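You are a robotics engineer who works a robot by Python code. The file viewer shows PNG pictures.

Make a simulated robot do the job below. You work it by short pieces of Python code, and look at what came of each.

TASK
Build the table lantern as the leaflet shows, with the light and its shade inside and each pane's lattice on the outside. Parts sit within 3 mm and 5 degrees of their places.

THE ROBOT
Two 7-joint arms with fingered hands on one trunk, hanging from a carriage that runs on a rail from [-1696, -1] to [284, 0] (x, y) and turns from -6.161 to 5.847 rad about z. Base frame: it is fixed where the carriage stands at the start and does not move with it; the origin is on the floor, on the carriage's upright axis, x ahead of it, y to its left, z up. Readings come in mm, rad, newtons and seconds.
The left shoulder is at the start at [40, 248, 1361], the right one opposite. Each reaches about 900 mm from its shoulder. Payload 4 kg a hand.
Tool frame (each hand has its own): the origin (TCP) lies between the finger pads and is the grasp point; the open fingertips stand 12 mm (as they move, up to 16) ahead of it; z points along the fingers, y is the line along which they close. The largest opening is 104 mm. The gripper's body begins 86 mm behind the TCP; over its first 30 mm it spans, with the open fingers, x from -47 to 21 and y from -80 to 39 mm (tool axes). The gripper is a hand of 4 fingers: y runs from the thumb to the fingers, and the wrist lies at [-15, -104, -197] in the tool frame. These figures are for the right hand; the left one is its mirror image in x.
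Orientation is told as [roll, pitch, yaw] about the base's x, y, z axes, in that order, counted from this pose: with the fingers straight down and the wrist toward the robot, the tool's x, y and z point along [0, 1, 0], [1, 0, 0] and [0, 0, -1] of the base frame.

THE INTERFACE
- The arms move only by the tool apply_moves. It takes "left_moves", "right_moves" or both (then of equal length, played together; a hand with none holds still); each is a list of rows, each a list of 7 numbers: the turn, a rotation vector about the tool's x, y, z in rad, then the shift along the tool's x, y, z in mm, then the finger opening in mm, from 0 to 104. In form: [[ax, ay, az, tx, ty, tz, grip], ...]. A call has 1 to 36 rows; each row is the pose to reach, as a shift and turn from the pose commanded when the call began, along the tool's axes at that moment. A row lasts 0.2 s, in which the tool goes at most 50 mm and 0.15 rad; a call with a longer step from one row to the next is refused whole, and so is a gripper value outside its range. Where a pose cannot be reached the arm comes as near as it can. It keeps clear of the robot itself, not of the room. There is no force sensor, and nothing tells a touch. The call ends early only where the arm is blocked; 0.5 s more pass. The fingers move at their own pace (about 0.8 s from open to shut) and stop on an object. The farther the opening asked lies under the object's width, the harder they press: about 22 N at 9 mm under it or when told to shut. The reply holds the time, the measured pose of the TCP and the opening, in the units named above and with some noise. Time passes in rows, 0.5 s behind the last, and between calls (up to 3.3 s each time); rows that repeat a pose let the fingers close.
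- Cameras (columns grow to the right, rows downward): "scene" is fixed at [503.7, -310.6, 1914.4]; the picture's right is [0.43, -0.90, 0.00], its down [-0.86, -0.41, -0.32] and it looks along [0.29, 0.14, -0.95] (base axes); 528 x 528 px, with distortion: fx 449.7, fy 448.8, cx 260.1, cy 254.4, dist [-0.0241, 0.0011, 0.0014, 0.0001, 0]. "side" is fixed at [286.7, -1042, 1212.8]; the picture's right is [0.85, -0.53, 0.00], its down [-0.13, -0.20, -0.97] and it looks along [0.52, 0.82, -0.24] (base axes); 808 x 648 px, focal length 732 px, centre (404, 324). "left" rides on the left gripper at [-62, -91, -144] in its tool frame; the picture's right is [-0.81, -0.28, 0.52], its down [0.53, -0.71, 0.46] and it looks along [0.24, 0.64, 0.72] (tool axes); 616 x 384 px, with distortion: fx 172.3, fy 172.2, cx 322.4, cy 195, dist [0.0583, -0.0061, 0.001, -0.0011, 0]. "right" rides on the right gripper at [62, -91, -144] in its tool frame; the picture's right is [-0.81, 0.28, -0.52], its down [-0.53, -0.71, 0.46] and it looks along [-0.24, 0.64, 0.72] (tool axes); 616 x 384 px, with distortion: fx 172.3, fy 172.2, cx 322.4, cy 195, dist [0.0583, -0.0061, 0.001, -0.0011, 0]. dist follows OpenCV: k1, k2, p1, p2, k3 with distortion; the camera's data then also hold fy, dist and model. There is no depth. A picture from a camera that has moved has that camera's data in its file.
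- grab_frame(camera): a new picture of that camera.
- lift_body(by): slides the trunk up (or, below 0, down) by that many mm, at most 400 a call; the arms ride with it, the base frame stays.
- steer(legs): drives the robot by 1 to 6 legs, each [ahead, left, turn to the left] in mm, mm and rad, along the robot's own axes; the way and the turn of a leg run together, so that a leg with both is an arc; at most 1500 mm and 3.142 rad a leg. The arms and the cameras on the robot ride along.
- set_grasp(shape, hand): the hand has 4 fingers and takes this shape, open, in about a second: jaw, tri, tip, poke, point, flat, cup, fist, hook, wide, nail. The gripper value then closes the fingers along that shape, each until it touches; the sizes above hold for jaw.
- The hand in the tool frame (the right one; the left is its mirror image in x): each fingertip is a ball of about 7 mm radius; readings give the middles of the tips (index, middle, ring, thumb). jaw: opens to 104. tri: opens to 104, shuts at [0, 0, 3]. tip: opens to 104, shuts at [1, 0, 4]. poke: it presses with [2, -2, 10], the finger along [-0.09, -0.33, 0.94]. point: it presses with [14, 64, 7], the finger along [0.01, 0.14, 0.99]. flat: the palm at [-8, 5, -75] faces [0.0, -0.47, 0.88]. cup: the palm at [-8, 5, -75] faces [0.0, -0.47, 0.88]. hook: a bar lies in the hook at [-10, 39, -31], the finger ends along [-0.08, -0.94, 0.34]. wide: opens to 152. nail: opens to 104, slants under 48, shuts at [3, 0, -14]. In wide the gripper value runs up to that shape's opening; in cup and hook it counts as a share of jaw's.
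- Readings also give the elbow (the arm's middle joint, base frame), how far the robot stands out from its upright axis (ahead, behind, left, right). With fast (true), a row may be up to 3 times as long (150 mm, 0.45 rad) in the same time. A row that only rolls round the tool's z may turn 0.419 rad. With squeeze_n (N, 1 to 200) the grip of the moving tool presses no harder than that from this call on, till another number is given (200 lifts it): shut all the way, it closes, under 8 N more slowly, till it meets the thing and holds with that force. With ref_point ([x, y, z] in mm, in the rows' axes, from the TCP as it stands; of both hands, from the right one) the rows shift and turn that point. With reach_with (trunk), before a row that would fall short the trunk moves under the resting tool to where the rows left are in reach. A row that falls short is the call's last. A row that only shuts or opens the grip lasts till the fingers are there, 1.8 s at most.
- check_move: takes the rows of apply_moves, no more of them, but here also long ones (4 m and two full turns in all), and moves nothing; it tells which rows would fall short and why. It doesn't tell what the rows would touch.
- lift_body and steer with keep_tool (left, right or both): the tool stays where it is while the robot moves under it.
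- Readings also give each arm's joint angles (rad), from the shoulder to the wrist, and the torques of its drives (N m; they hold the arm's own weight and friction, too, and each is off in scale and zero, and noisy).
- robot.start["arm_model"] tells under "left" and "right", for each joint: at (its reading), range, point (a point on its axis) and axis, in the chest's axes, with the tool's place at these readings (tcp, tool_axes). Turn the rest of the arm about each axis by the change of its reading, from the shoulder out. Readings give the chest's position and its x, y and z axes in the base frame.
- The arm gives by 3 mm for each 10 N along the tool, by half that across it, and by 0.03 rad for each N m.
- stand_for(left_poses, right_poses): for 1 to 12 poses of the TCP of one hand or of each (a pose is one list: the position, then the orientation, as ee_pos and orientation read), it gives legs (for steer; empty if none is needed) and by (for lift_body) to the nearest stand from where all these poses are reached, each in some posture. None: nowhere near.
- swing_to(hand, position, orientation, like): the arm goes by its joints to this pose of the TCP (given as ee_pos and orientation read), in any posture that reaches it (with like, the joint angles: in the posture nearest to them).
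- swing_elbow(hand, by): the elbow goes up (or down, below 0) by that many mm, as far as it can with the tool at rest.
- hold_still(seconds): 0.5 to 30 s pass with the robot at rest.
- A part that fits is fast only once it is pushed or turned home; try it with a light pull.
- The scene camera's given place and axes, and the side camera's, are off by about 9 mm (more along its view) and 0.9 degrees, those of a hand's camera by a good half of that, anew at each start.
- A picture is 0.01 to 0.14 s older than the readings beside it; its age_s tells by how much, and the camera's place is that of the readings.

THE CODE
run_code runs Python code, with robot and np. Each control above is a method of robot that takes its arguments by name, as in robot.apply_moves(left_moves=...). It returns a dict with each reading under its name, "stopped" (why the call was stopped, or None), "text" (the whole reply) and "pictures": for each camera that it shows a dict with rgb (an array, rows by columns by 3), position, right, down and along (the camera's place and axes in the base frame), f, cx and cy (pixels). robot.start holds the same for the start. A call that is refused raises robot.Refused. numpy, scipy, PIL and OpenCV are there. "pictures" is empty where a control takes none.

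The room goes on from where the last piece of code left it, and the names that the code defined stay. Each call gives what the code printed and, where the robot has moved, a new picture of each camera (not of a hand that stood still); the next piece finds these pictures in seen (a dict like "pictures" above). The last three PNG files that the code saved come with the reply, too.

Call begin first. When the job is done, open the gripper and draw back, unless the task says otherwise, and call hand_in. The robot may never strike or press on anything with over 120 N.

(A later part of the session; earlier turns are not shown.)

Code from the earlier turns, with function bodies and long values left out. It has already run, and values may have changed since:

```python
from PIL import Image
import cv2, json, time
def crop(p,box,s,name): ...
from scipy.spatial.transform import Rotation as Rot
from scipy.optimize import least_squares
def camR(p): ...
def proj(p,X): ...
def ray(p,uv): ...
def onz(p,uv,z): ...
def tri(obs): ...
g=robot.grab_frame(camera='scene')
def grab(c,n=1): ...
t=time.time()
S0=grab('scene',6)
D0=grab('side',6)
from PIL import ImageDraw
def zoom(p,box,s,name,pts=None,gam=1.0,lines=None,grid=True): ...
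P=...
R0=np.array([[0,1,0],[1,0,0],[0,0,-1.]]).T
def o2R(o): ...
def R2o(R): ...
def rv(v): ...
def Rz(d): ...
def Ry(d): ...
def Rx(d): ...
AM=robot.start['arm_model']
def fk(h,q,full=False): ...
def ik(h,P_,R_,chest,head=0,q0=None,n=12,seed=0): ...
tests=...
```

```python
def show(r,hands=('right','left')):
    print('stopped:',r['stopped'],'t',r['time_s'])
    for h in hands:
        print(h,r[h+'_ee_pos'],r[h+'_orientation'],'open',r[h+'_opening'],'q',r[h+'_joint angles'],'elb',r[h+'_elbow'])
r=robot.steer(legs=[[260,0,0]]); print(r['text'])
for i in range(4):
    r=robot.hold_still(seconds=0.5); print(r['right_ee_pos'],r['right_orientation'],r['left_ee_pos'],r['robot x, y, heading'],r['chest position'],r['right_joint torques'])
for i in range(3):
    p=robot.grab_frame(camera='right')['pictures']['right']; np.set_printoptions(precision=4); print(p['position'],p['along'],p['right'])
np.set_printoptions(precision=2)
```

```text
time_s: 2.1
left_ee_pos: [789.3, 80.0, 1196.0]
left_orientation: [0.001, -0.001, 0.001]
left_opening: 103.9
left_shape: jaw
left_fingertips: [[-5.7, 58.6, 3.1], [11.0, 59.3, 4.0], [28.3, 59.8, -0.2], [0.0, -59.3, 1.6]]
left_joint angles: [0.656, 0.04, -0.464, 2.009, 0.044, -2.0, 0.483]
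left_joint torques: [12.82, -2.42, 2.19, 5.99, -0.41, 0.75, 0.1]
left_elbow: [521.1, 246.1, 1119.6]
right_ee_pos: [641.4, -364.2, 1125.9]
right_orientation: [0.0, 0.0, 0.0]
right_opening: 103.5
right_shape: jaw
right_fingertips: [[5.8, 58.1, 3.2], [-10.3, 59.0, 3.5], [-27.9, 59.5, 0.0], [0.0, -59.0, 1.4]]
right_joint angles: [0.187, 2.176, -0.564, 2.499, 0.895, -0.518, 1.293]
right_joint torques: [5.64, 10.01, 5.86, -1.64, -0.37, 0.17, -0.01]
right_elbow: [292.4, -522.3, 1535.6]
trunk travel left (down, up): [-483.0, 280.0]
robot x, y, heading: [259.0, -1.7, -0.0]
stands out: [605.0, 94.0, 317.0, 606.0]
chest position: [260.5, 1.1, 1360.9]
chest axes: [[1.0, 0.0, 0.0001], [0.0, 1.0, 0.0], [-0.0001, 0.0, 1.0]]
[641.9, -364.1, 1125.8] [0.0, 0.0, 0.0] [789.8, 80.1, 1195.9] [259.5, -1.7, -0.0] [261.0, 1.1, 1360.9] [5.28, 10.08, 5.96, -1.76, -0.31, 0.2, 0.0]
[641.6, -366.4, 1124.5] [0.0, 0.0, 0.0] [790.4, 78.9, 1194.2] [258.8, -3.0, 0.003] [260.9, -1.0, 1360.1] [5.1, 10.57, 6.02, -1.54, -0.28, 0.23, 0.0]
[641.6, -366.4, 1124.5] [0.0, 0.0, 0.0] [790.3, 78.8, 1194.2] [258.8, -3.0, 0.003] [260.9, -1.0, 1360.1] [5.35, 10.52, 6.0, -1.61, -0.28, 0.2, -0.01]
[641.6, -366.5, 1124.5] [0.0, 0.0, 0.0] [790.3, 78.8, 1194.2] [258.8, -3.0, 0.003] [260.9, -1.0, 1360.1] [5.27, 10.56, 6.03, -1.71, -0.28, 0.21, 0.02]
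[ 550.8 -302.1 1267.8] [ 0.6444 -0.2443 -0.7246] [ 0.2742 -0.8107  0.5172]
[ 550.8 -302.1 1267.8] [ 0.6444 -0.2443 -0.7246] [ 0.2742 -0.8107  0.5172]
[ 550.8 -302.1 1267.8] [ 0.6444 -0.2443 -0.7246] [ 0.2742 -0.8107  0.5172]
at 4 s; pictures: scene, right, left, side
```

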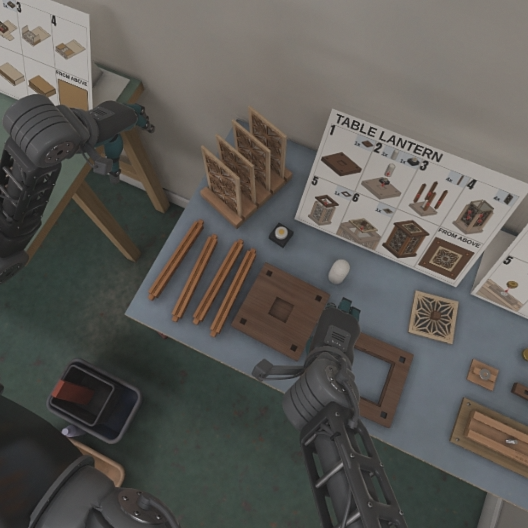

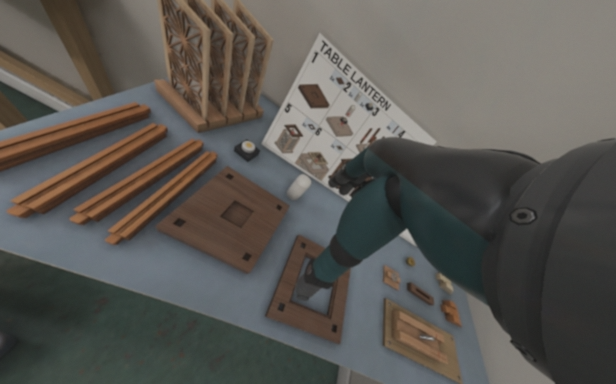

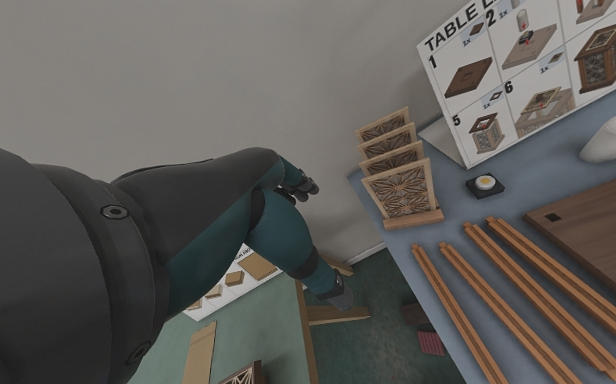

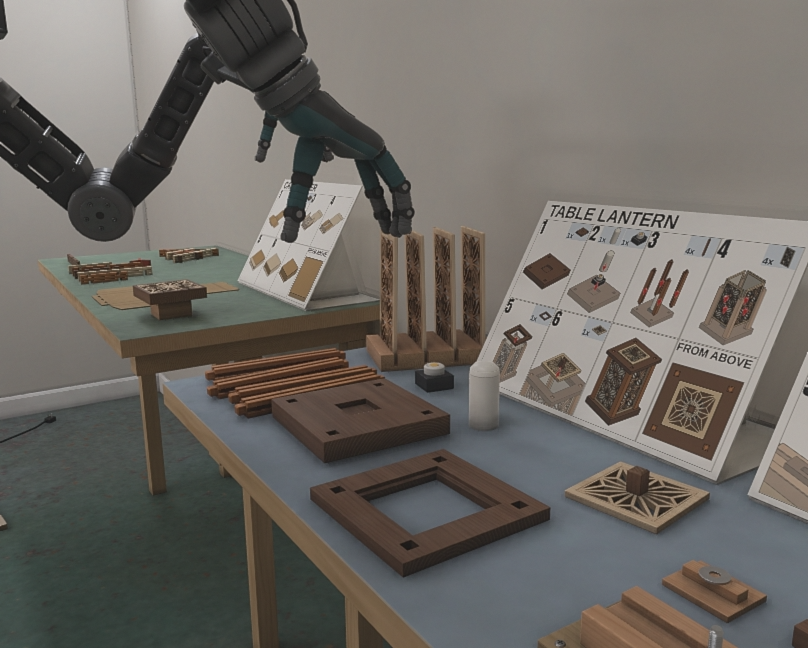

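```python
cmd={}; grip={'right':104,'left':104}; last={'r':r}
def meas(r,h): return np.array(r[h+'_ee_pos'],float),o2R(r[h+'_orientation'])
def sync(h,r=None):
    r=r or last['r']; cmd[h]=meas(r,h)
sync('right'); sync('left')
cmd['right']=(np.array([641.8,-365.2,1125.0]),R0.copy()); cmd['left']=(np.array([789.9,79.3,1195.]),cmd['left'][1])
def logR(R): return Rot.from_matrix(R).as_rotvec()
def path(h,wps,v=40,w=0.12,start=None):
    P0,Ra=start or cmd[h]; out=[]
    for P1,R1 in wps:
        P1=np.array(P1,float); d=logR(Ra.T@R1); n=max(1,int(np.ceil(max(np.linalg.norm(P1-P0)/v,np.linalg.norm(d)/w)-1e-6)))
        for i in range(1,n+1): out.append((P0+(P1-P0)*i/n,Ra@rv(d*i/n)))
        P0,Ra=P1,R1
    return out
def rows(h,ps,g):
    Pc,Rc=cmd[h]; return [[*map(float,logR(Rc.T@R)),*map(float,Rc.T@(P_-Pc)),float(g)] for P_,R in ps]
def chk(h,wps):
    ps=path(h,wps,v=300,w=0.8)
    return robot.check_move(**{h+'_moves':rows(h,ps,grip[h])})['text']
LOG=[]
def go(h,wps,g=None,v=40,w=0.12,hold=0,quiet=False,**kw):
    if g is not None: grip[h]=g
    ps=path(h,wps,v,w); ps+= [ps[-1]]*hold
    for i in range(0,len(ps),36):
        c=ps[i:i+36]
        r=robot.apply_moves(**{h+'_moves':rows(h,c,grip[h])},**kw); last['r']=r
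        Pm,Rm=meas(r,h); e=Pm-c[-1][0]; er=np.degrees(logR(Rm@c[-1][1].T))
        if r['stopped'] or np.linalg.norm(e)>8 or np.linalg.norm(er)>4:
            print('!!',r['text']); sync(h,r); raise RuntimeError('move fell short')
        cmd[h]=c[-1]
    LOG.append((h,cmd[h],e,er,r[h+'_joint torques'],r[h+'_joint angles']))
    if not quiet: print(h,'at',cmd[h][0],'err',e,er,'open',r[h+'_opening'],'q',np.array(r[h+'_joint angles']))
    return r
def rel(h,d,**kw): return go(h,[(cmd[h][0]+np.array(d,float),cmd[h][1])],**kw)
def setg(h,g,n=2,**kw): return go(h,[cmd[h]],g=g,hold=n-1,**kw)
CAL=[]
def snap(h,n=2):
    p=grab(h,n); p['cmd']=cmd[h]; p['meas']=meas(last['r'],h); p['h']=h; return p
print(chk('right',[((700,-370,1020),R0),((680,-330,980),Rz(20)@R0)]))
for P_,R_ in [((700,-370,1020),R0),((690,-350,970),R0),((740,-300,990),Rz(45)@R0),((740,-230,980),Rz(85)@R0)]:
    go('right',[(P_,R_)],hold=2); CAL.append(snap('right'))
def sheet(ps,name,cols=2,s=1):
    ims=[(p['rgb'] if isinstance(p,dict) else np.array(p)) for p in ps]
    H=max(a.shape[0] for a in ims); W=max(a.shape[1] for a in ims); n=len(ims); A=np.zeros((H*((n+cols-1)//cols),W*cols,3),np.uint8)
    for i,a in enumerate(ims): A[(i//cols)*H:(i//cols)*H+a.shape[0],(i%cols)*W:(i%cols)*W+a.shape[1]]=a
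    if s!=1: A=cv2.resize(A,None,fx=s,fy=s,interpolation=cv2.INTER_CUBIC)
    Image.fromarray(A).save(name)
sheet(CAL,'a.png')
```

```text
every row is in reach
right fingertips at the last pose, as now bent (base frame): [[732.0, -304.0, 977.0], [738.0, -320.0, 976.0], [744.0, -336.0, 980.0], [624.0, -350.0, 978.0]]
right at [ 700. -370. 1020.] err [-0.5  2.7  1.6] [0. 0. 0.] open 103.6 q [-0.12  1.58 -0.33  2.23  0.7  -0.78  1.04]
right at [ 690. -350.  970.] err [-0.3  5.3 -1.3] [0. 0. 0.] open 103.6 q [-0.13  1.36 -0.39  2.2   0.52 -0.86  1.  ]
right at [ 740. -300.  990.] err [0.8 0.7 0.2] [-0.08  0.   -0.08] open 103.6 q [ 0.29  1.18 -0.58  1.93  1.31 -0.85 -0.31]
right at [ 740. -230.  980.] err [-0.8  0.4 -1.4] [-0.07 -0.11  0.03] open 103.6 q [ 0.52  0.91 -0.7   1.72  1.55 -1.23 -1.04]
at 11 s; pictures: scene, right, side, a.png
```

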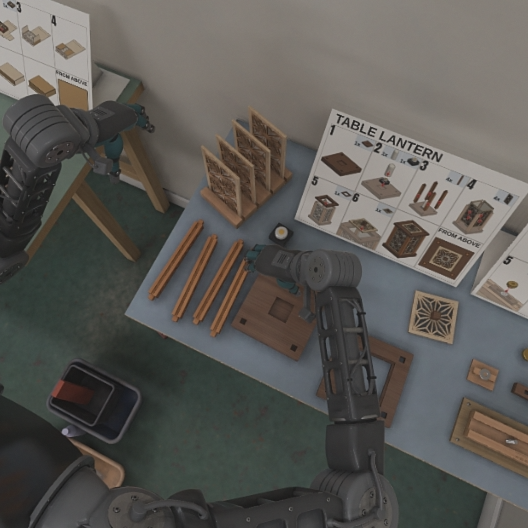

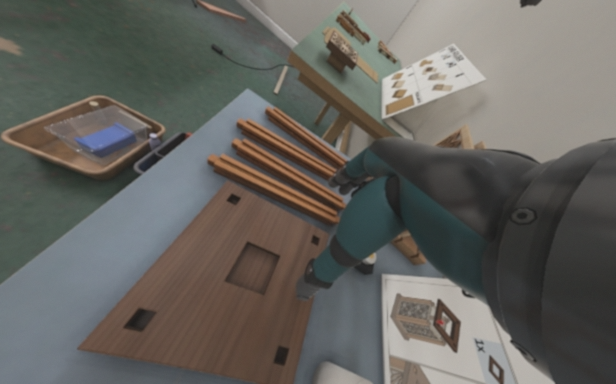

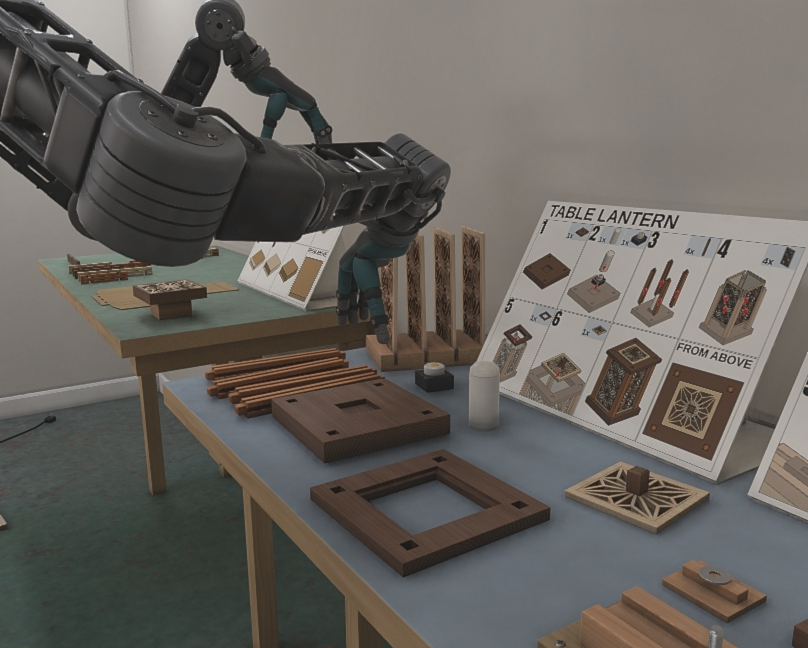

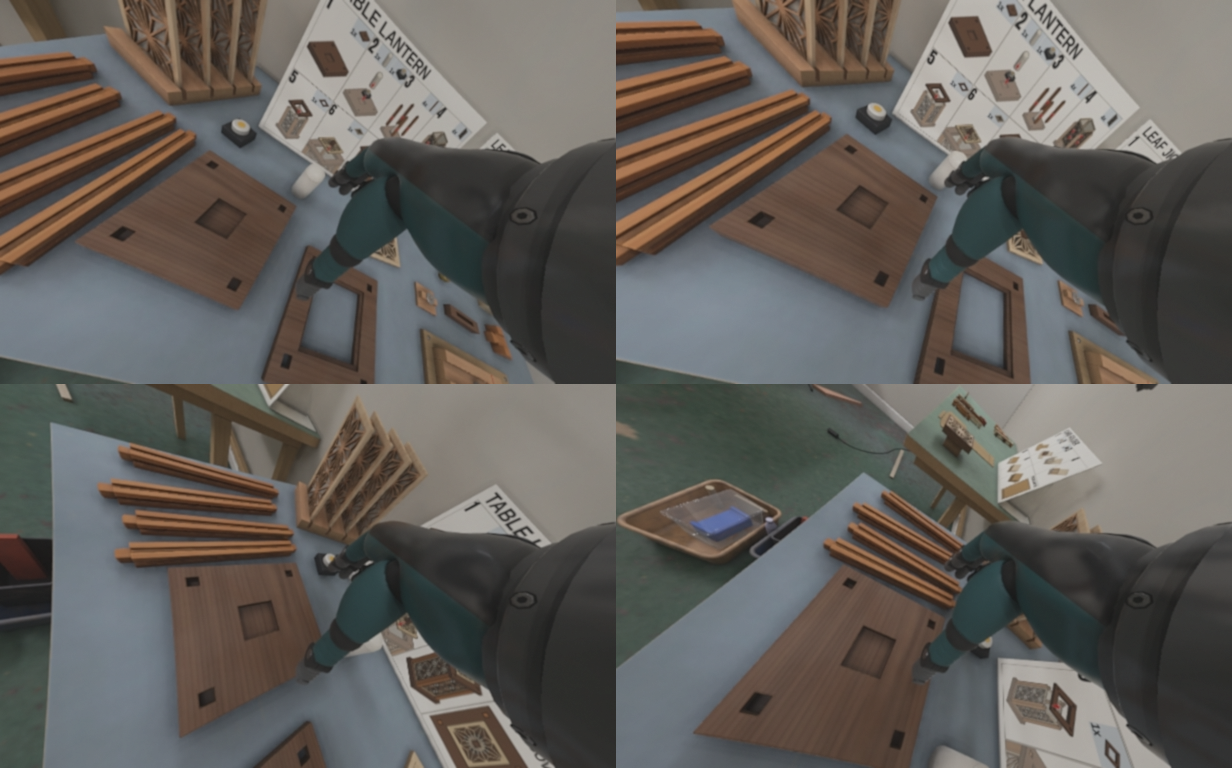

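```python
def snap(h,n=2):
    p=grab(h,n); p['cmd']=cmd[h]; p['meas']=meas(last['r'],h); p['h']=h; p['chest']=np.array(last['r']['chest position']); return p
poses=[((760,-200,1060),Rz(80)@R0),((700,-250,980),Rz(60)@Ry(-30)@R0),((660,-280,960),Rz(30)@Ry(-25)@Rx(-20)@R0),((640,-150,950),Rz(0)@Ry(-25)@R0),((640,-330,980),Rz(-10)@Ry(-15)@Rx(25)@R0),((680,-560,960),Rz(-10)@R0),((720,-470,970),Rz(45)@R0),((700,-400,1000),Rz(70)@Rx(25)@R0)]
print(chk('right',poses))
for P_,R_ in poses:
    r=go('right',[(P_,R_)],hold=2); print('   chest',r['chest position'],r['robot x, y, heading']); CAL.append(snap('right'))
sheet(CAL[4:],'a.png')
```

```text
every row is in reach
right fingertips at the last pose, as now bent (base frame): [[713.0, -343.0, 1000.0], [727.0, -347.0, 992.0], [743.0, -353.0, 988.0], [678.0, -455.0, 998.0]]
right at [ 760. -200. 1060.] err [-1.7 -2.  -1.1] [-0.27 -0.19  0.16] open 103.6 q [ 0.66  0.88 -0.68  1.8   1.52 -1.31 -0.79]
   chest [260.8, -1.0, 1360.1] [258.7, -3.0, 0.003]
right at [ 700. -250.  980.] err [-0.2  1.   0. ] [-0.2  -0.17 -0.15] open 103.6 q [-0.22  1.04 -0.19  1.9   2.1  -0.66 -1.38]
   chest [260.9, -0.2, 1360.0] [258.8, -3.0, 0.003]
right at [ 660. -280.  960.] err [-1.6 -0.1  0.1] [-0.04  0.39  0.04] open 103.6 q [-0.22  1.38 -0.72  2.3   2.4   0.7  -1.67]
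   chest [261.0, -0.1, 1360.4] [258.8, -3.0, 0.003]
right at [ 640. -150.  950.] err [-0.7 -0.5 -3.8] [ 0.26 -0.21  0.18] open 103.6 q [-0.17  0.81 -0.85  2.3   2.45  1.1  -1.8 ]
   chest [261.1, -0.1, 1360.4] [258.8, -3.0, 0.003]
right at [ 640. -330.  980.] err [-0.9  1.8  0.2] [-0.09 -0.11 -0.16] open 103.6 q [-0.41  1.8  -0.61  2.3   2.31  0.65 -0.36]
   chest [261.0, -0.2, 1359.5] [258.8, -3.0, 0.003]
right at [ 680. -560.  960.] err [-1.2 -1.2  0. ] [ 0.13  0.09 -0.14] open 103.6 q [-0.61  2.11 -0.46  1.84  2.55  0.23 -0.35]
   chest [262.0, 0.4, 1359.4] [258.7, -3.0, 0.003]
right at [ 720. -470.  970.] err [-1.7 -0.6  0.3] [-0.04  0.04  0.09] open 103.6 q [-0.12  1.36 -0.22  1.64  1.87 -0.8  -0.96]
   chest [262.1, 0.4, 1359.4] [258.8, -3.0, 0.003]
right at [ 700. -400. 1000.] err [-3.2  2.2  0.4] [-0.06  0.    0.19] open 103.6 q [ 0.45  1.03 -0.47  1.36  1.85 -1.6  -1.04]
   chest [262.2, 0.5, 1359.4] [258.8, -3.0, 0.003]
at 25 s; pictures: scene, right, side, a.png
```

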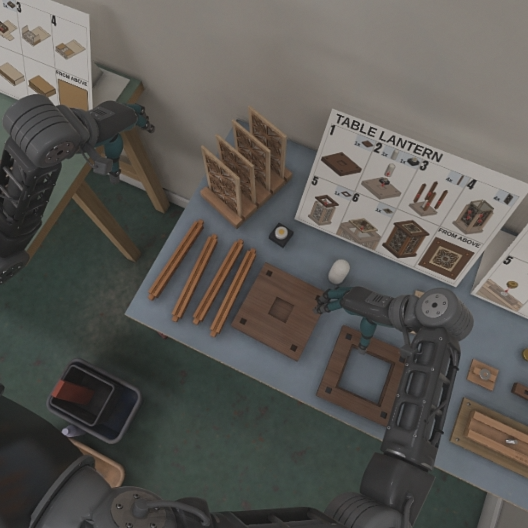

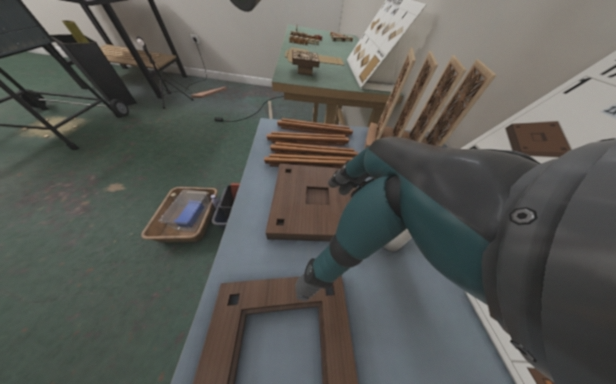

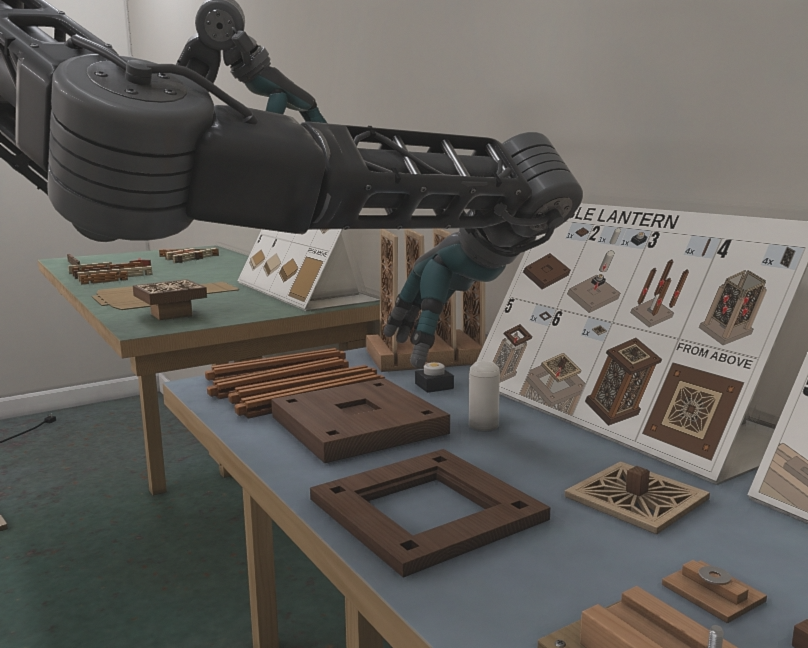

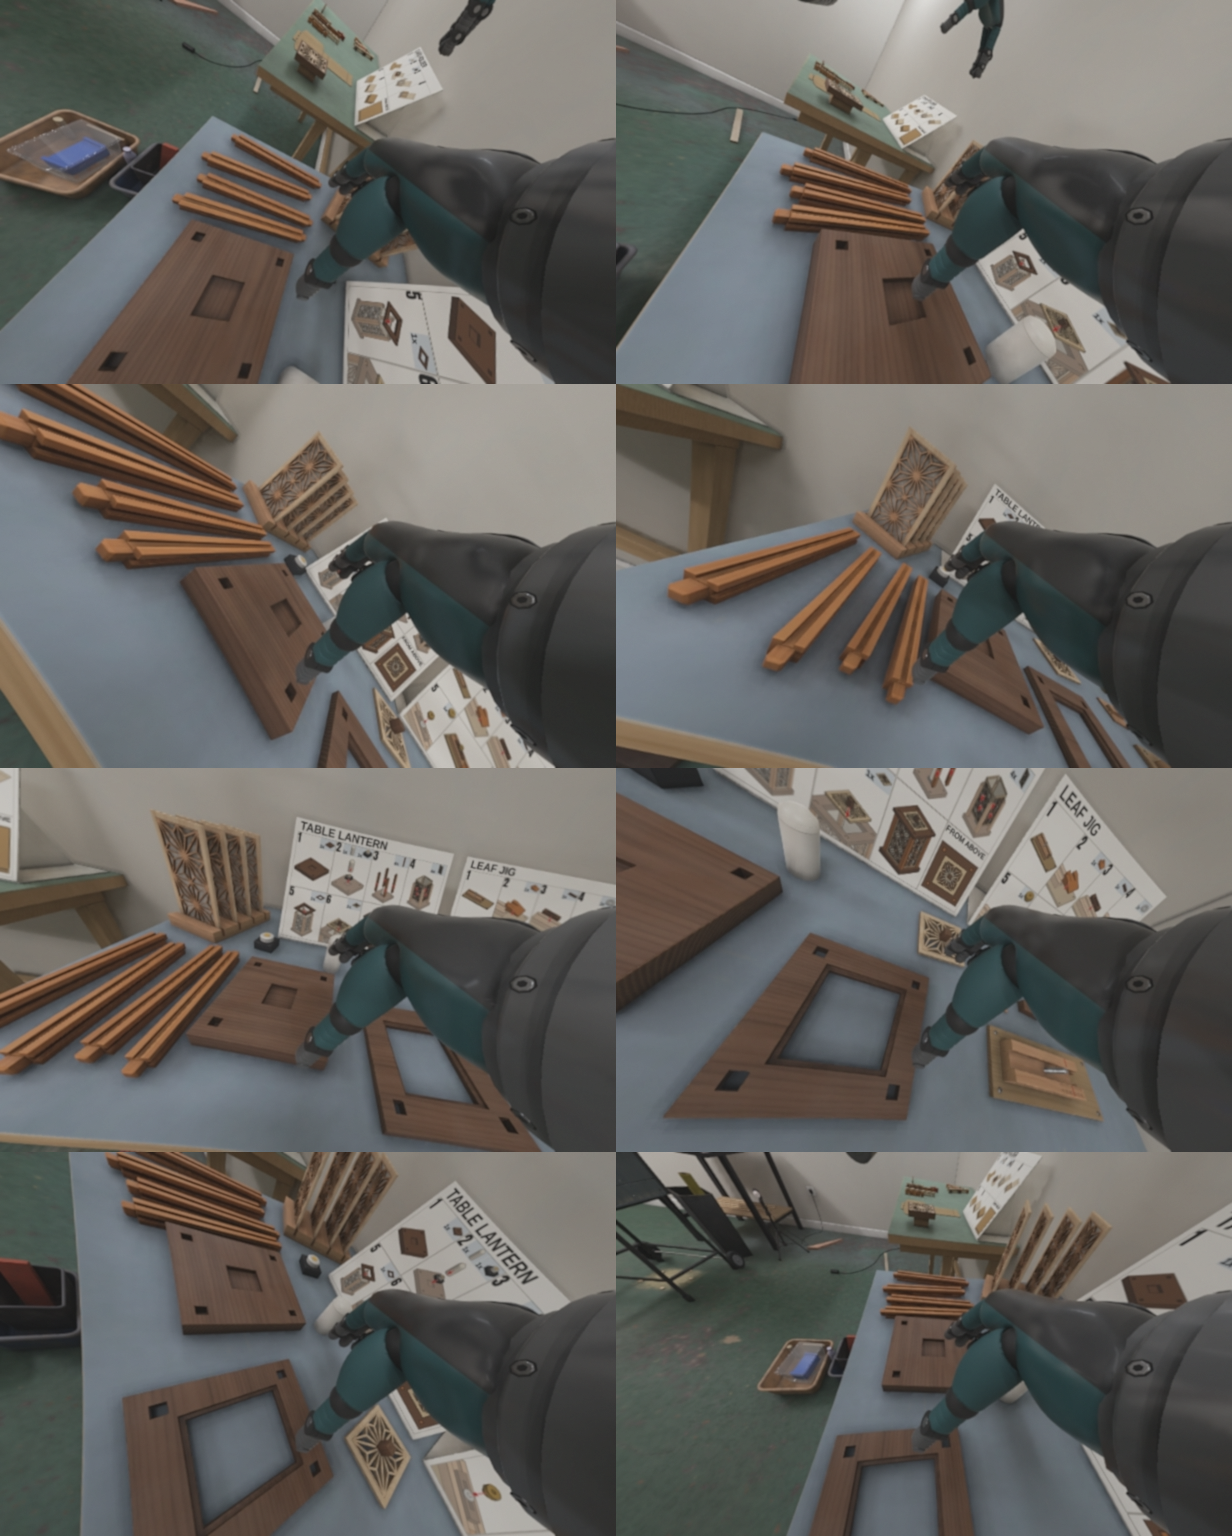

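```python
# camera model: pose = parent pose * nominal mount * correction
def mount_nom(h):
    ps=[p for p in CAL if p['h']==h]; Ts=[];Rs=[]
    for p in ps:
        Pm,Rm=p['meas']; Ts.append(Rm.T@(p['position']-Pm)); Rs.append(Rm.T@camR(p).T)
    return np.mean(Ts,0),Rot.from_matrix(np.array(Rs)).mean().as_matrix(),np.std(Ts,0)
MN={'right':mount_nom('right')}; print(MN)
def orth(M): return Rot.from_matrix(M).as_matrix()
CORR={k:np.zeros(6) for k in('right','left','scene','side')}
FIX={'scene':(S0['position'].copy(),orth(camR(S0).T)),'side':(D0['position'].copy(),orth(camR(D0).T))}
S0['h']='scene'; D0['h']='side'
def rod(v): return cv2.Rodrigues(np.asarray(v,float))[0]
def cam(p,corr=None,dp=None,src='cmd'):
    h=p['h']; c=CORR[h] if corr is None else corr
    if dp is None: dp=p.get('dp',np.zeros(6))
    if h in FIX: T,R=FIX[h]; T=T+c[:3]; R=R@rod(c[3:]/1000)
    else:
        P_,Rt=p[src]; P_=P_+dp[:3]; Rt=rod(dp[3:]/1000)@Rt
        T=P_+Rt@(MN[h][0]+c[:3]); R=Rt@MN[h][1]@rod(c[3:]/1000)
    q={k:p[k] for k in('f','fy','cx','cy','dist','rgb','rgbf') if k in p}
    if h=='side': q['cx']=p['cx']-0.5+PP[0]; q['cy']=p['cy']-0.5+PP[1]
    q.update(position=T,right=R[:,0],down=R[:,1],along=R[:,2]); return q
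PP=np.zeros(2)
HO={0:dict(bnl=(123,234),bnr=(233,285),bfr=(283,209),bfl=(214,164)),1:dict(bnl=(143,220),bnr=(265,278),bfr=(310,201),bfl=(235,149)),2:dict(bnl=(192,197),bnr=(206,313),bfl=(289,189)),
3:dict(bnl=(233,199),bnr=(139,320),bfr=(281,355),bfl=(315,240)),4:dict(bnl=(198,236),bnr=(112,361),bfl=(279,262)),5:dict(bnl=(225,244),bfr=(353,355)),6:dict(bnl=(225,199),bnr=(290,307)),
8:dict(bnl=(215,253),bfl=(257,196),fnl=(400,339),fnr=(509,357)),9:dict(bfr=(126,105),ffl=(205,183),fnl=(116,312),fnr=(276,324),ffr=(300,217)),
10:dict(bnl=(188,90),bnr=(201,158),bfr=(294,160),bfl=(265,104),fnl=(158,258),ffl=(281,222),ffr=(315,316)),11:dict(bnl=(288,170),bnr=(280,221),fnl=(233,300))}
obs=[(CAL[i],d) for i,d in HO.items()]+[(S0,dict(bnl=(242.2,320.8),bnr=(292.8,347.5),bfr=(317.8,297.7),bfl=(268.3,272.8),fnl=(328,389.5),fnr=(383,414),ffr=(401.7,359),ffl=(348,336))),
(D0,dict(bnl=(291,400),bnr=(332,432),bfr=(426,411.7),bfl=(378,384),fnl=(337,489),fnr=(409,544.5),ffr=(519,504),ffl=(439,458.7)))]
SG=dict(nl=(-1,1),nr=(-1,-1),fr=(1,-1),fl=(1,1))
def f(x):
    out=[]; C=dict(right=x[:6],scene=x[6:12],side=x[12:18]); b=x[18:22]; fr=x[22:26]; a=x[26]
    for p,d in obs:
        c=cam(p,C[p['h']])
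        for k,uv in d.items():
            o=b if k[0]=='b' else fr; s=SG[k[1:]]
            out.append(proj(c,o[:3]+Rz(o[3])@[s[0]*a,s[1]*a,0])[0]-uv)
    return np.r_[np.concatenate(out),x[:18]/np.array([4,4,4,8,8,8]+[8,8,8,12,12,12]*2)]
x0=np.r_[np.zeros(18),710,-260,885,-2,662,-492,872,2,65]
s=least_squares(f,x0,loss='soft_l1'); X0=s.x; print(X0[:18].reshape(3,6),X0[18:],np.std(s.fun)); print(s.fun[:-18].reshape(-1,2).T)
```

```text
{'right': (array([  61.91,  -90.88, -143.85]), array([[-0.81, -0.53, -0.24],
       [ 0.28, -0.71,  0.64],
       [-0.52,  0.46,  0.72]]), array([0.81, 0.79, 0.89]))}
[[ -1.86   1.73   3.64 -15.48 -15.61   1.12]
 [ -0.54  -2.9  -17.6   -6.41   1.79   0.32]
 [  4.11   1.81  -1.29   0.49   1.71   5.4 ]] [ 705.12 -270.27  889.29   -2.41  656.61 -498.05  876.13    1.9    63.44] 1.356959090810873
[[-0.56  0.44 -1.19 -1.88 -1.26 -2.72 -4.29 -2.58  0.85  0.42 -0.34 -0.07  0.72 -1.25 -0.53 -1.09 -0.93 -0.31  1.78  0.3   1.36  1.13 -0.05  1.11 -0.96  0.55
   0.88 -0.12  1.42  1.18  0.05 -1.54 -0.16 -1.63  7.76  0.68  0.46  0.17 -0.55 -0.87  0.24  0.34  0.18  0.02  0.34 -0.2  -0.08 -0.37 -0.11  0.12 -0.17  0.14
  -0.11  0.14  0.21 -0.25 -0.08]
 [-1.09 -1.56 -1.29  0.19 -1.97 -0.7  -3.87 -1.03  0.37 -0.69  0.14  0.54 -1.13 -0.02  0.27  2.68  2.84  1.77  0.1  -1.03  1.17  2.02  0.85  0.21  1.01  1.69
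   1.15  0.6   0.69  0.03 -0.25 -5.28  0.13  0.82  1.54 -0.59 -0.61 -0.28 -0.37 -0.39 -3.35  0.08  0.09  0.25  0.18 -0.   -0.07 -0.28 -0.1  -0.18  0.28  0.48
  -0.18 -0.25 -0.05  0.2  -0.26]]
at 25 s; pictures: none, as the robot has not moved
```

```python
from scipy.ndimage import map_coordinates, gaussian_filter
MN['right']=(np.array([62,-91,-144.]),MN['right'][1])
for p in CAL:
    Rt=orth(camR(p).T)@MN['right'][1].T; p['pic']=(p['position']-Rt@MN['right'][0],Rt)
    print(p['pic'][0]-p['cmd'][0],p['meas'][0]-p['cmd'][0],logR(Rt@p['cmd'][1].T)*1000,logR(p['meas'][1]@p['cmd'][1].T)*1000)
_cam=cam
for src in('cmd','meas','pic'):
    cam=lambda p,corr=None,dp=None,src=src:_cam(p,corr,dp,src)
    s=least_squares(f,x0,loss='soft_l1'); X0=s.x; print(src,X0[:18].reshape(3,6),X0[18:],np.median(np.abs(s.fun)),s.cost)
# hand mask for right cam from the variance across views
A=np.array([p['rgbf'] for p in CAL]); 
HM=np.zeros((384,616),np.uint8)
cv2.fillPoly(HM,[np.array([(324,182),(345,158),(372,135),(420,136),(470,146),(520,148),(545,155),(580,136),(616,134),(616,384),(540,384),(500,335),(480,300),(440,275),(408,238),(385,250),(360,270),(335,288),(312,302),(292,298),(300,262),(325,240),(345,200),(332,198)])],1)
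HMASK={'right':cv2.dilate(HM,np.ones((5,5),np.uint8))}
a=CAL[5]['rgb'].copy(); a[HMASK['right']>0]//=2; Image.fromarray(a).save('a.png')
```

```text
[0.54 3.7  0.84] [-0.5  2.7  1.6] [0.75 0.13 0.96] [0. 0. 0.]
[-0.12  4.59  0.22] [-0.3  5.3 -1.3] [ 0.65  0.39 -1.09] [0. 0. 0.]
[-0.15  0.87 -1.57] [0.8 0.7 0.2] [-0.35  0.6  -2.62] [-1.41  0.   -1.4 ]
[-0.34  0.46 -0.44] [-0.8  0.4 -1.4] [-1.72 -2.98  0.76] [-1.17 -1.91  0.47]
[-1.7  -2.63 -1.06] [-1.7 -2.  -1.1] [-2.24 -4.04  0.55] [-4.63 -3.25  2.74]
[-0.44  1.11  0.81] [-0.2  1.   0. ] [-3.15 -2.58  0.42] [-3.55 -2.95 -2.69]
[0.17 0.48 0.63] [-1.6 -0.1  0.1] [1.73 5.75 0.18] [-0.75  6.88  0.69]
[-1.7   0.13 -5.31] [-0.7 -0.5 -3.8] [ 1.5  -0.96  1.37] [ 4.53 -3.67  3.12]
[-0.78  2.48 -0.35] [-0.9  1.8  0.2] [-1.96 -1.85 -2.01] [-1.65 -1.94 -2.81]
[-0.29 -1.42  0.1 ] [-1.2 -1.2  0. ] [ 2.4   0.26 -0.11] [ 2.32  1.62 -2.47]
[-1.23 -0.93  0.39] [-1.7 -0.6  0.3] [-3.17  2.27 -0.72] [-0.71  0.71  1.6 ]
[-1.83  1.41 -0.95] [-3.2  2.2  0.4] [ 0.45 -0.98  4.83] [-1.05  0.03  3.27]
cmd [[ -1.94   1.84   3.78 -15.47 -15.58   1.11]
 [ -0.54  -2.9  -17.6   -6.42   1.79   0.32]
 [  4.1    1.81  -1.29   0.49   1.71   5.4 ]] [ 705.12 -270.27  889.29   -2.41  656.61 -498.05  876.13    1.9    63.44] 0.4545363454449899 57.92402185664152
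meas [[-1.89 -0.36  4.51 -9.45 -5.01  2.75]
 [-1.07 -2.6  -8.06 -7.06  2.19  3.63]
 [-0.59 -3.62 -0.9   1.57  4.21  7.16]] [ 706.15 -269.68  887.95   -2.53  656.06 -500.02  874.67    1.64   64.08] 0.30386539153691494 33.6252757677611
pic [[-2.02 -0.88  3.97 -5.43 -4.72  1.26]
 [-1.01 -2.54 -6.49 -6.78  1.9   1.67]
 [ 0.89 -6.44 -1.52  3.86  1.69  7.23]] [ 706.63 -269.31  888.99   -2.39  657.15 -500.21  874.8     1.77   64.13] 0.25763400000658976 30.712674811542115
at 25 s; pictures: a.png
```

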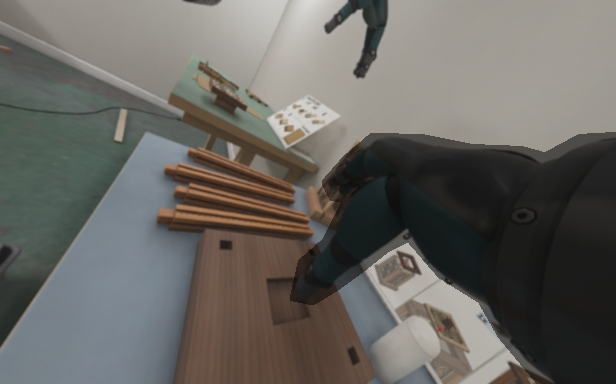

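```python
cam=lambda p,corr=None,dp=None,src='pic':_cam(p,corr,dp,src)
def snap(h,n=2):
    p=grab(h,n); p['h']=h
    if h in FIX: return p
    p['cmd']=cmd[h]; p['meas']=meas(last['r'],h); p['chest']=np.array(last['r']['chest position']); p['open']=last['r'][h+'_opening']
    Rt=orth(camR(p).T)@MN[h][1].T; p['pic']=(p['position']-Rt@MN[h][0],Rt); return p
# an edge: (A,B,n1,n2,kind) ; visible if convex edge has any face toward camera
def sq(a,z,b=None,c=(0,0)):
    b=a if b is None else b
    V=[np.array([c[0]+sx*a,c[1]+sy*b,z]) for sx,sy in((-1,-1),(1,-1),(1,1),(-1,1))]
    N=[np.array(n,float) for n in((0,-1,0),(1,0,0),(0,1,0),(-1,0,0))]
    return [(V[i],V[(i+1)%4],N[i]) for i in range(4)]
UP=np.array([0,0,1.])
def box_edges(a,b,z0,z1,c=(0,0),bottom=True,vert=True):
    E=[(A,B,UP,n) for A,B,n in sq(a,z1,b,c)]
    s=sq(a,z0,b,c)
    if bottom: E+=[(A,B,n,n) for A,B,n in s]
    if vert: E+=[(s[i][0],s[i][0]+UP*(z1-z0),s[i][2],s[i-1][2]) for i in range(4)]
    return E
def xf(E,P_,R): return [(P_+R@A,P_+R@B,R@n1,R@n2) for A,B,n1,n2 in E]
def holes(a,hs,z): return [(A,B,UP,UP) for sx in(-1,1) for sy in(-1,1) for A,B,n in sq(hs,z,c=(sx*a,sy*a))]
def base_model(x,y,z,yaw,half,th,a,hs,pk):
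    return xf(box_edges(half,half,-th,0)+holes(a,hs,0)+[(A,B,UP,UP) for A,B,n in sq(pk,0)],np.array([x,y,z]),Rz(yaw))
def sample(c,E,h=None,rng=3,step=3,minlen=3,thr=2.5,mask=None,trim=1.5):
    img=c.get('sm')
    if img is None: img=c['sm']=gaussian_filter(c['rgbf'],(0.5,0.5,0))
    H,W=img.shape[:2]; idx=[];ts=[];uv=[];nn=[];ww=[]
    if mask is None: mask=HMASK.get(h)
    off=np.arange(-rng-1,rng+1.01,0.25)
    for i,(A,B,n1,n2) in enumerate(E):
        v=c['position']-(A+B)/2; v=v/np.linalg.norm(v)
        if max(v@n1,v@n2)<0.08: continue
        if min((A-c['position'])@c['along'],(B-c['position'])@c['along'])<20: continue
        e=proj(c,[A,B]); L=np.linalg.norm(e[1]-e[0])
        if L<minlen or L>1500: continue
        n=max(1,int((L-2*trim)/step)); t=(trim+(np.arange(n)+.5)/n*(L-2*trim))/L
        X=A+t[:,None]*(B-A); u=proj(c,X); d=proj(c,X+(B-A)*1e-3)-u; d/=np.linalg.norm(d,axis=1)[:,None]; N=np.c_[-d[:,1],d[:,0]]
        q=(X-c['position'])@camR(c).T
        ok=(u[:,0]>rng+2)&(u[:,0]<W-rng-3)&(u[:,1]>rng+2)&(u[:,1]<H-rng-3)&(np.hypot(q[:,0],q[:,1])/q[:,2]<2.2)
        if mask is not None: ok[ok]=mask[u[ok,1].astype(int),u[ok,0].astype(int)]==0
        if not ok.any(): continue
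        t,u,d,N=t[ok],u[ok],d[ok],N[ok]
        pr=0
        for sft in(-.8,0,.8):
            G=u[:,None,:]+off[None,:,None]*N[:,None,:]+sft*d[:,None,:]
            pr=pr+np.stack([map_coordinates(img[...,k],[G[...,1],G[...,0]],order=1,mode='nearest') for k in range(3)],-1)/3
        g=np.linalg.norm(pr[:,4:]-pr[:,:-4],axis=2); g=gaussian_filter(g,(0,1.5),mode='nearest'); o=off[2:-2]
        for j in range(len(t)):
            gg=g[j]; pk=np.where((gg[1:-1]>gg[:-2])&(gg[1:-1]>=gg[2:])&(gg[1:-1]>thr))[0]+1
            if not len(pk): continue
            k=pk[np.argmax(gg[pk]*np.exp(-.5*(o[pk]/(0.7*rng))**2))]
            den=gg[k-1]-2*gg[k]+gg[k+1]; oo=o[k]+0.25*.5*(gg[k-1]-gg[k+1])/den
            idx.append(i);ts.append(t[j]);uv.append(u[j]+oo*N[j]);nn.append(N[j]);ww.append(min(1,gg[k]/8))
    return np.array(idx,int),np.array(ts),np.array(uv).reshape(-1,2),np.array(nn).reshape(-1,2),np.array(ww)
def eres(c,EA,EB,S):
    i,t,uv,N,w=S
    if not len(i): return np.zeros(0)
    return w*np.sum((proj(c,EA[i]+t[:,None]*(EB[i]-EA[i]))-uv)*N,1)
def AB(E): return np.array([e[0] for e in E]),np.array([e[1] for e in E])
def vlines(c,E,allv=False):
    L=[]
    for A,B,n1,n2 in E:
        v=c['position']-(A+B)/2
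        if (allv or max(v@n1,v@n2)>0) and min((A-c['position'])@c['along'],(B-c['position'])@c['along'])>20: L.append(proj(c,A+np.linspace(0,1,8)[:,None]*(B-A)))
    return L
def over(p,E,name=None,s=None,pad=12,box=None,gam=.8,allv=False,draw=True):
    c=cam(p) if 'h' in p else p; L=vlines(c,E,allv); U=np.concatenate(L)
    H,W=c['rgb'].shape[:2]
    if box is None: box=(max(0,U[:,0].min()-pad),max(0,U[:,1].min()-pad),min(W,U[:,0].max()+pad),min(H,U[:,1].max()+pad))
    s=s or min(10,1000/max(box[2]-box[0],box[3]-box[1]))
    return zoom(c,box,s,name,lines=L if draw else None,gam=gam)
VIEWS=CAL+[S0,D0]
def unpack(x):
    C=dict(right=x[:6],scene=x[6:12],side=x[12:18]); m=x[18:36]
    E=base_model(*m[:9])+base_model(m[9],m[10],m[2]-m[5]+m[11],m[12],m[13],m[11],m[14],m[15],m[16])
    return C,E,x[36:].reshape(-1,6)
x=np.r_[X0[:18],X0[18:22],85,25,64,6,21,X0[22:24],12,X0[25],85,64,6.5,51,0,np.zeros(6*len(CAL))]
def fitall(x,rng,sp=0.7,sr=1.5):
    C,E,DP=unpack(x); Ss=[sample(cam(p,C[p['h']],DP[i] if i<len(CAL) else None),E,p['h'],rng=rng) for i,p in enumerate(VIEWS)]
    def f(x):
        C,E,DP=unpack(x); EA,EB=AB(E)
        return np.r_[np.concatenate([eres(cam(p,C[p['h']],DP[i] if i<len(CAL) else None),EA,EB,Ss[i])/0.5 for i,p in enumerate(VIEWS)]),x[:18]/np.array([4,4,4,8,8,8]+[8,8,8,12,12,12]*2),x[35],(DP/np.array([sp]*3+[sr]*3)).ravel()]
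    s=least_squares(f,x,loss='soft_l1',max_nfev=12,x_scale='jac'); print('n',len(s.fun),'med',np.median(np.abs(s.fun))*.5); return s.x
t=time.time()
for rng in(4,2.5,1.5): x=fitall(x,rng)
print(time.time()-t); C,E,DP=unpack(x); print(C); print(x[18:36]); 
for i,p in enumerate(CAL): print(DP[i],' meas-pic',p['meas'][0]-p['pic'][0],logR(p['meas'][1]@p['pic'][1].T)*1000); p['dp']=DP[i]
CORR.update(C); XA=x
over(CAL[10],E,'a.png'); over(D0,E,'b.png'); over(CAL[1],E,'c.png')
```

```text
n 5689 med 0.17264438500050966
n 5784 med 0.16176410898694116
n 5737 med 0.15924662181873556
20.755093574523926
{'right': array([ -1.46,   0.9 ,   2.77, -13.73,  -6.72,   0.68]), 'scene': array([ 40.05,  -4.88,  -6.45, -40.55, -15.9 ,   8.33]), 'side': array([ 1.13, -4.65,  1.75,  0.33,  1.9 ,  8.26])}
[ 706.43 -269.57  888.94   -2.46   84.88   25.6    63.98    6.37   22.85  656.37 -499.83   12.44    1.7    84.99   63.92    6.27   52.34    0.  ]
[ 0.09 -1.11  0.17 -2.71  2.08 -1.47]  meas-pic [-1.04 -1.    0.76] [-0.75 -0.13 -0.96]
[ 0.16  0.39 -0.35 -2.31 -1.03  1.37]  meas-pic [-0.18  0.71 -1.52] [-0.65 -0.39  1.09]
[-0.24  0.42  0.98 -2.84 -1.19  1.17]  meas-pic [ 0.95 -0.17  1.77] [-1.07 -0.6   1.22]
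[-0.61 -0.43 -1.22 -0.    0.25 -1.29]  meas-pic [-0.46 -0.06 -0.96] [ 0.55  1.07 -0.29]
[ 0.28  0.37 -0.43  0.27  0.21  0.74]  meas-pic [ 0.    0.63 -0.04] [-2.39  0.8   2.19]
[ 0.91  0.94 -1.06  1.14  0.81 -0.66]  meas-pic [ 0.24 -0.11 -0.81] [-0.39 -0.37 -3.12]
[-0.48 -0.31 -0.7  -4.29  1.1   0.85]  meas-pic [-1.77 -0.58 -0.53] [-2.48  1.12  0.52]
[ 0.65 -0.01  0.73  1.28 -2.11  1.  ]  meas-pic [ 1.   -0.63  1.51] [ 3.03 -2.71  1.76]
[-0.45 -0.35  0.36  0.51  0.3   0.49]  meas-pic [-0.12 -0.68  0.55] [ 0.3  -0.09 -0.8 ]
[-0.81  0.14  0.47 -0.51  1.37 -0.48]  meas-pic [-0.91  0.22 -0.1 ] [-0.09  1.37 -2.35]
[ 0.25 -0.07 -0.05  2.3   0.14  0.31]  meas-pic [-0.47  0.33 -0.09] [ 2.47 -1.56  2.32]
[ 0.15 -0.05  0.68  0.09 10.51 -2.44]  meas-pic [-1.37  0.79  1.35] [-1.5   1.   -1.56]
at 25 s; pictures: a.png, b.png, c.png
```

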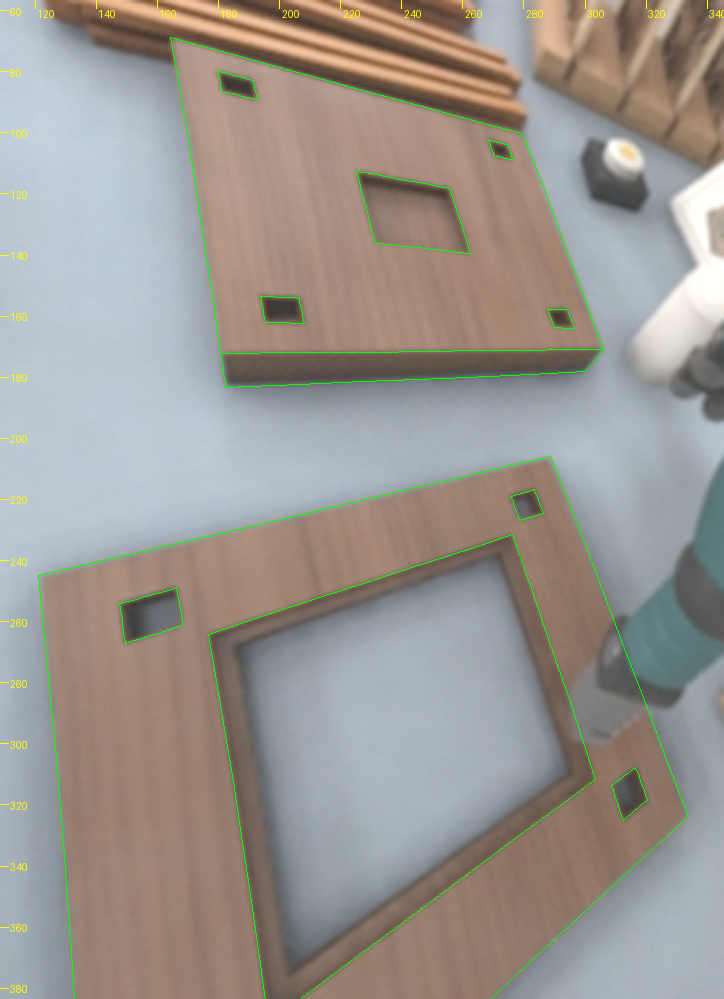

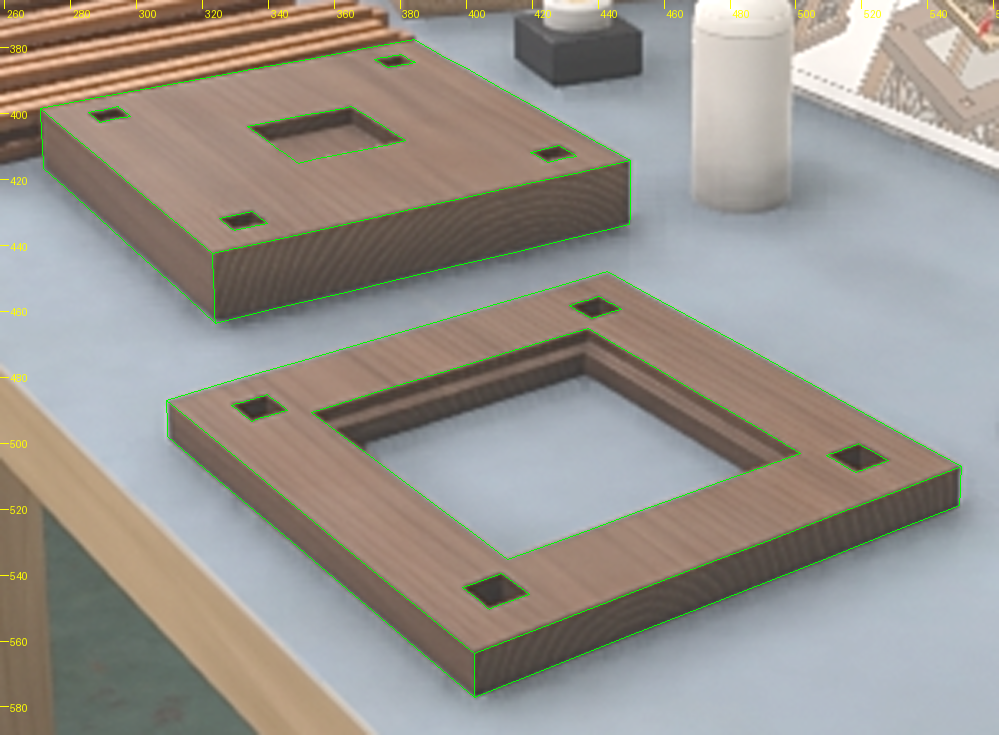

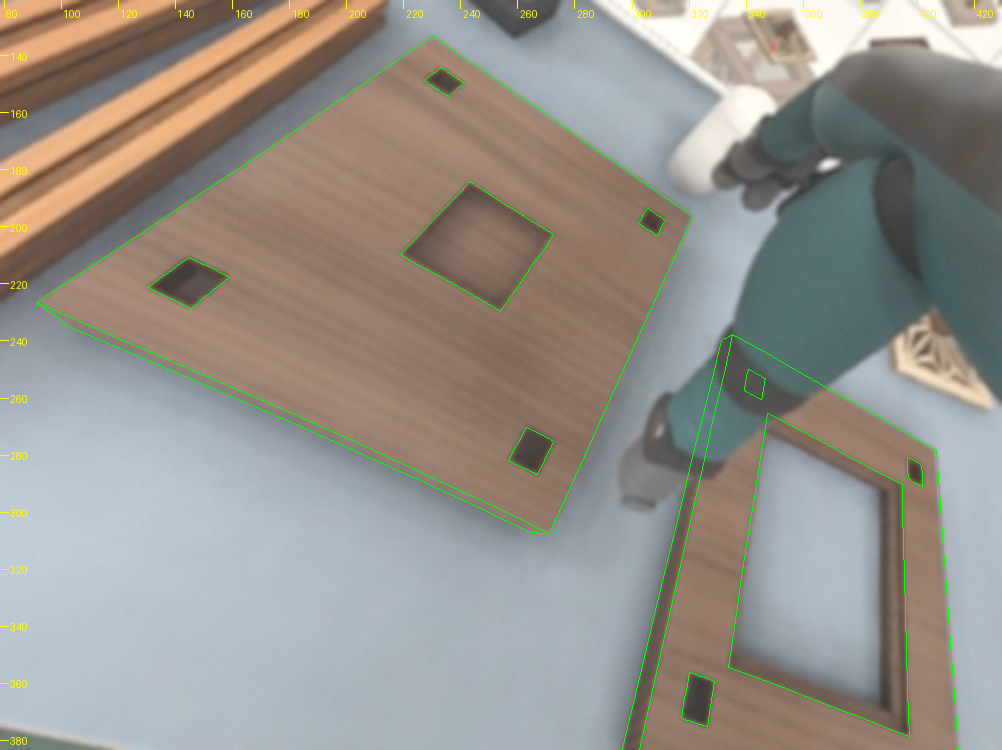

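```python
zoom(CAL[7],(40,130,330,330),4.5,'a.png',gam=.7)
zoom(CAL[6],(0,20,320,200),4.2,'b.png',gam=.7)
zoom(CAL[1],(60,0,330,140),5,'c.png',gam=.7)
```

```text
at 25 s; pictures: a.png, b.png, c.png
```

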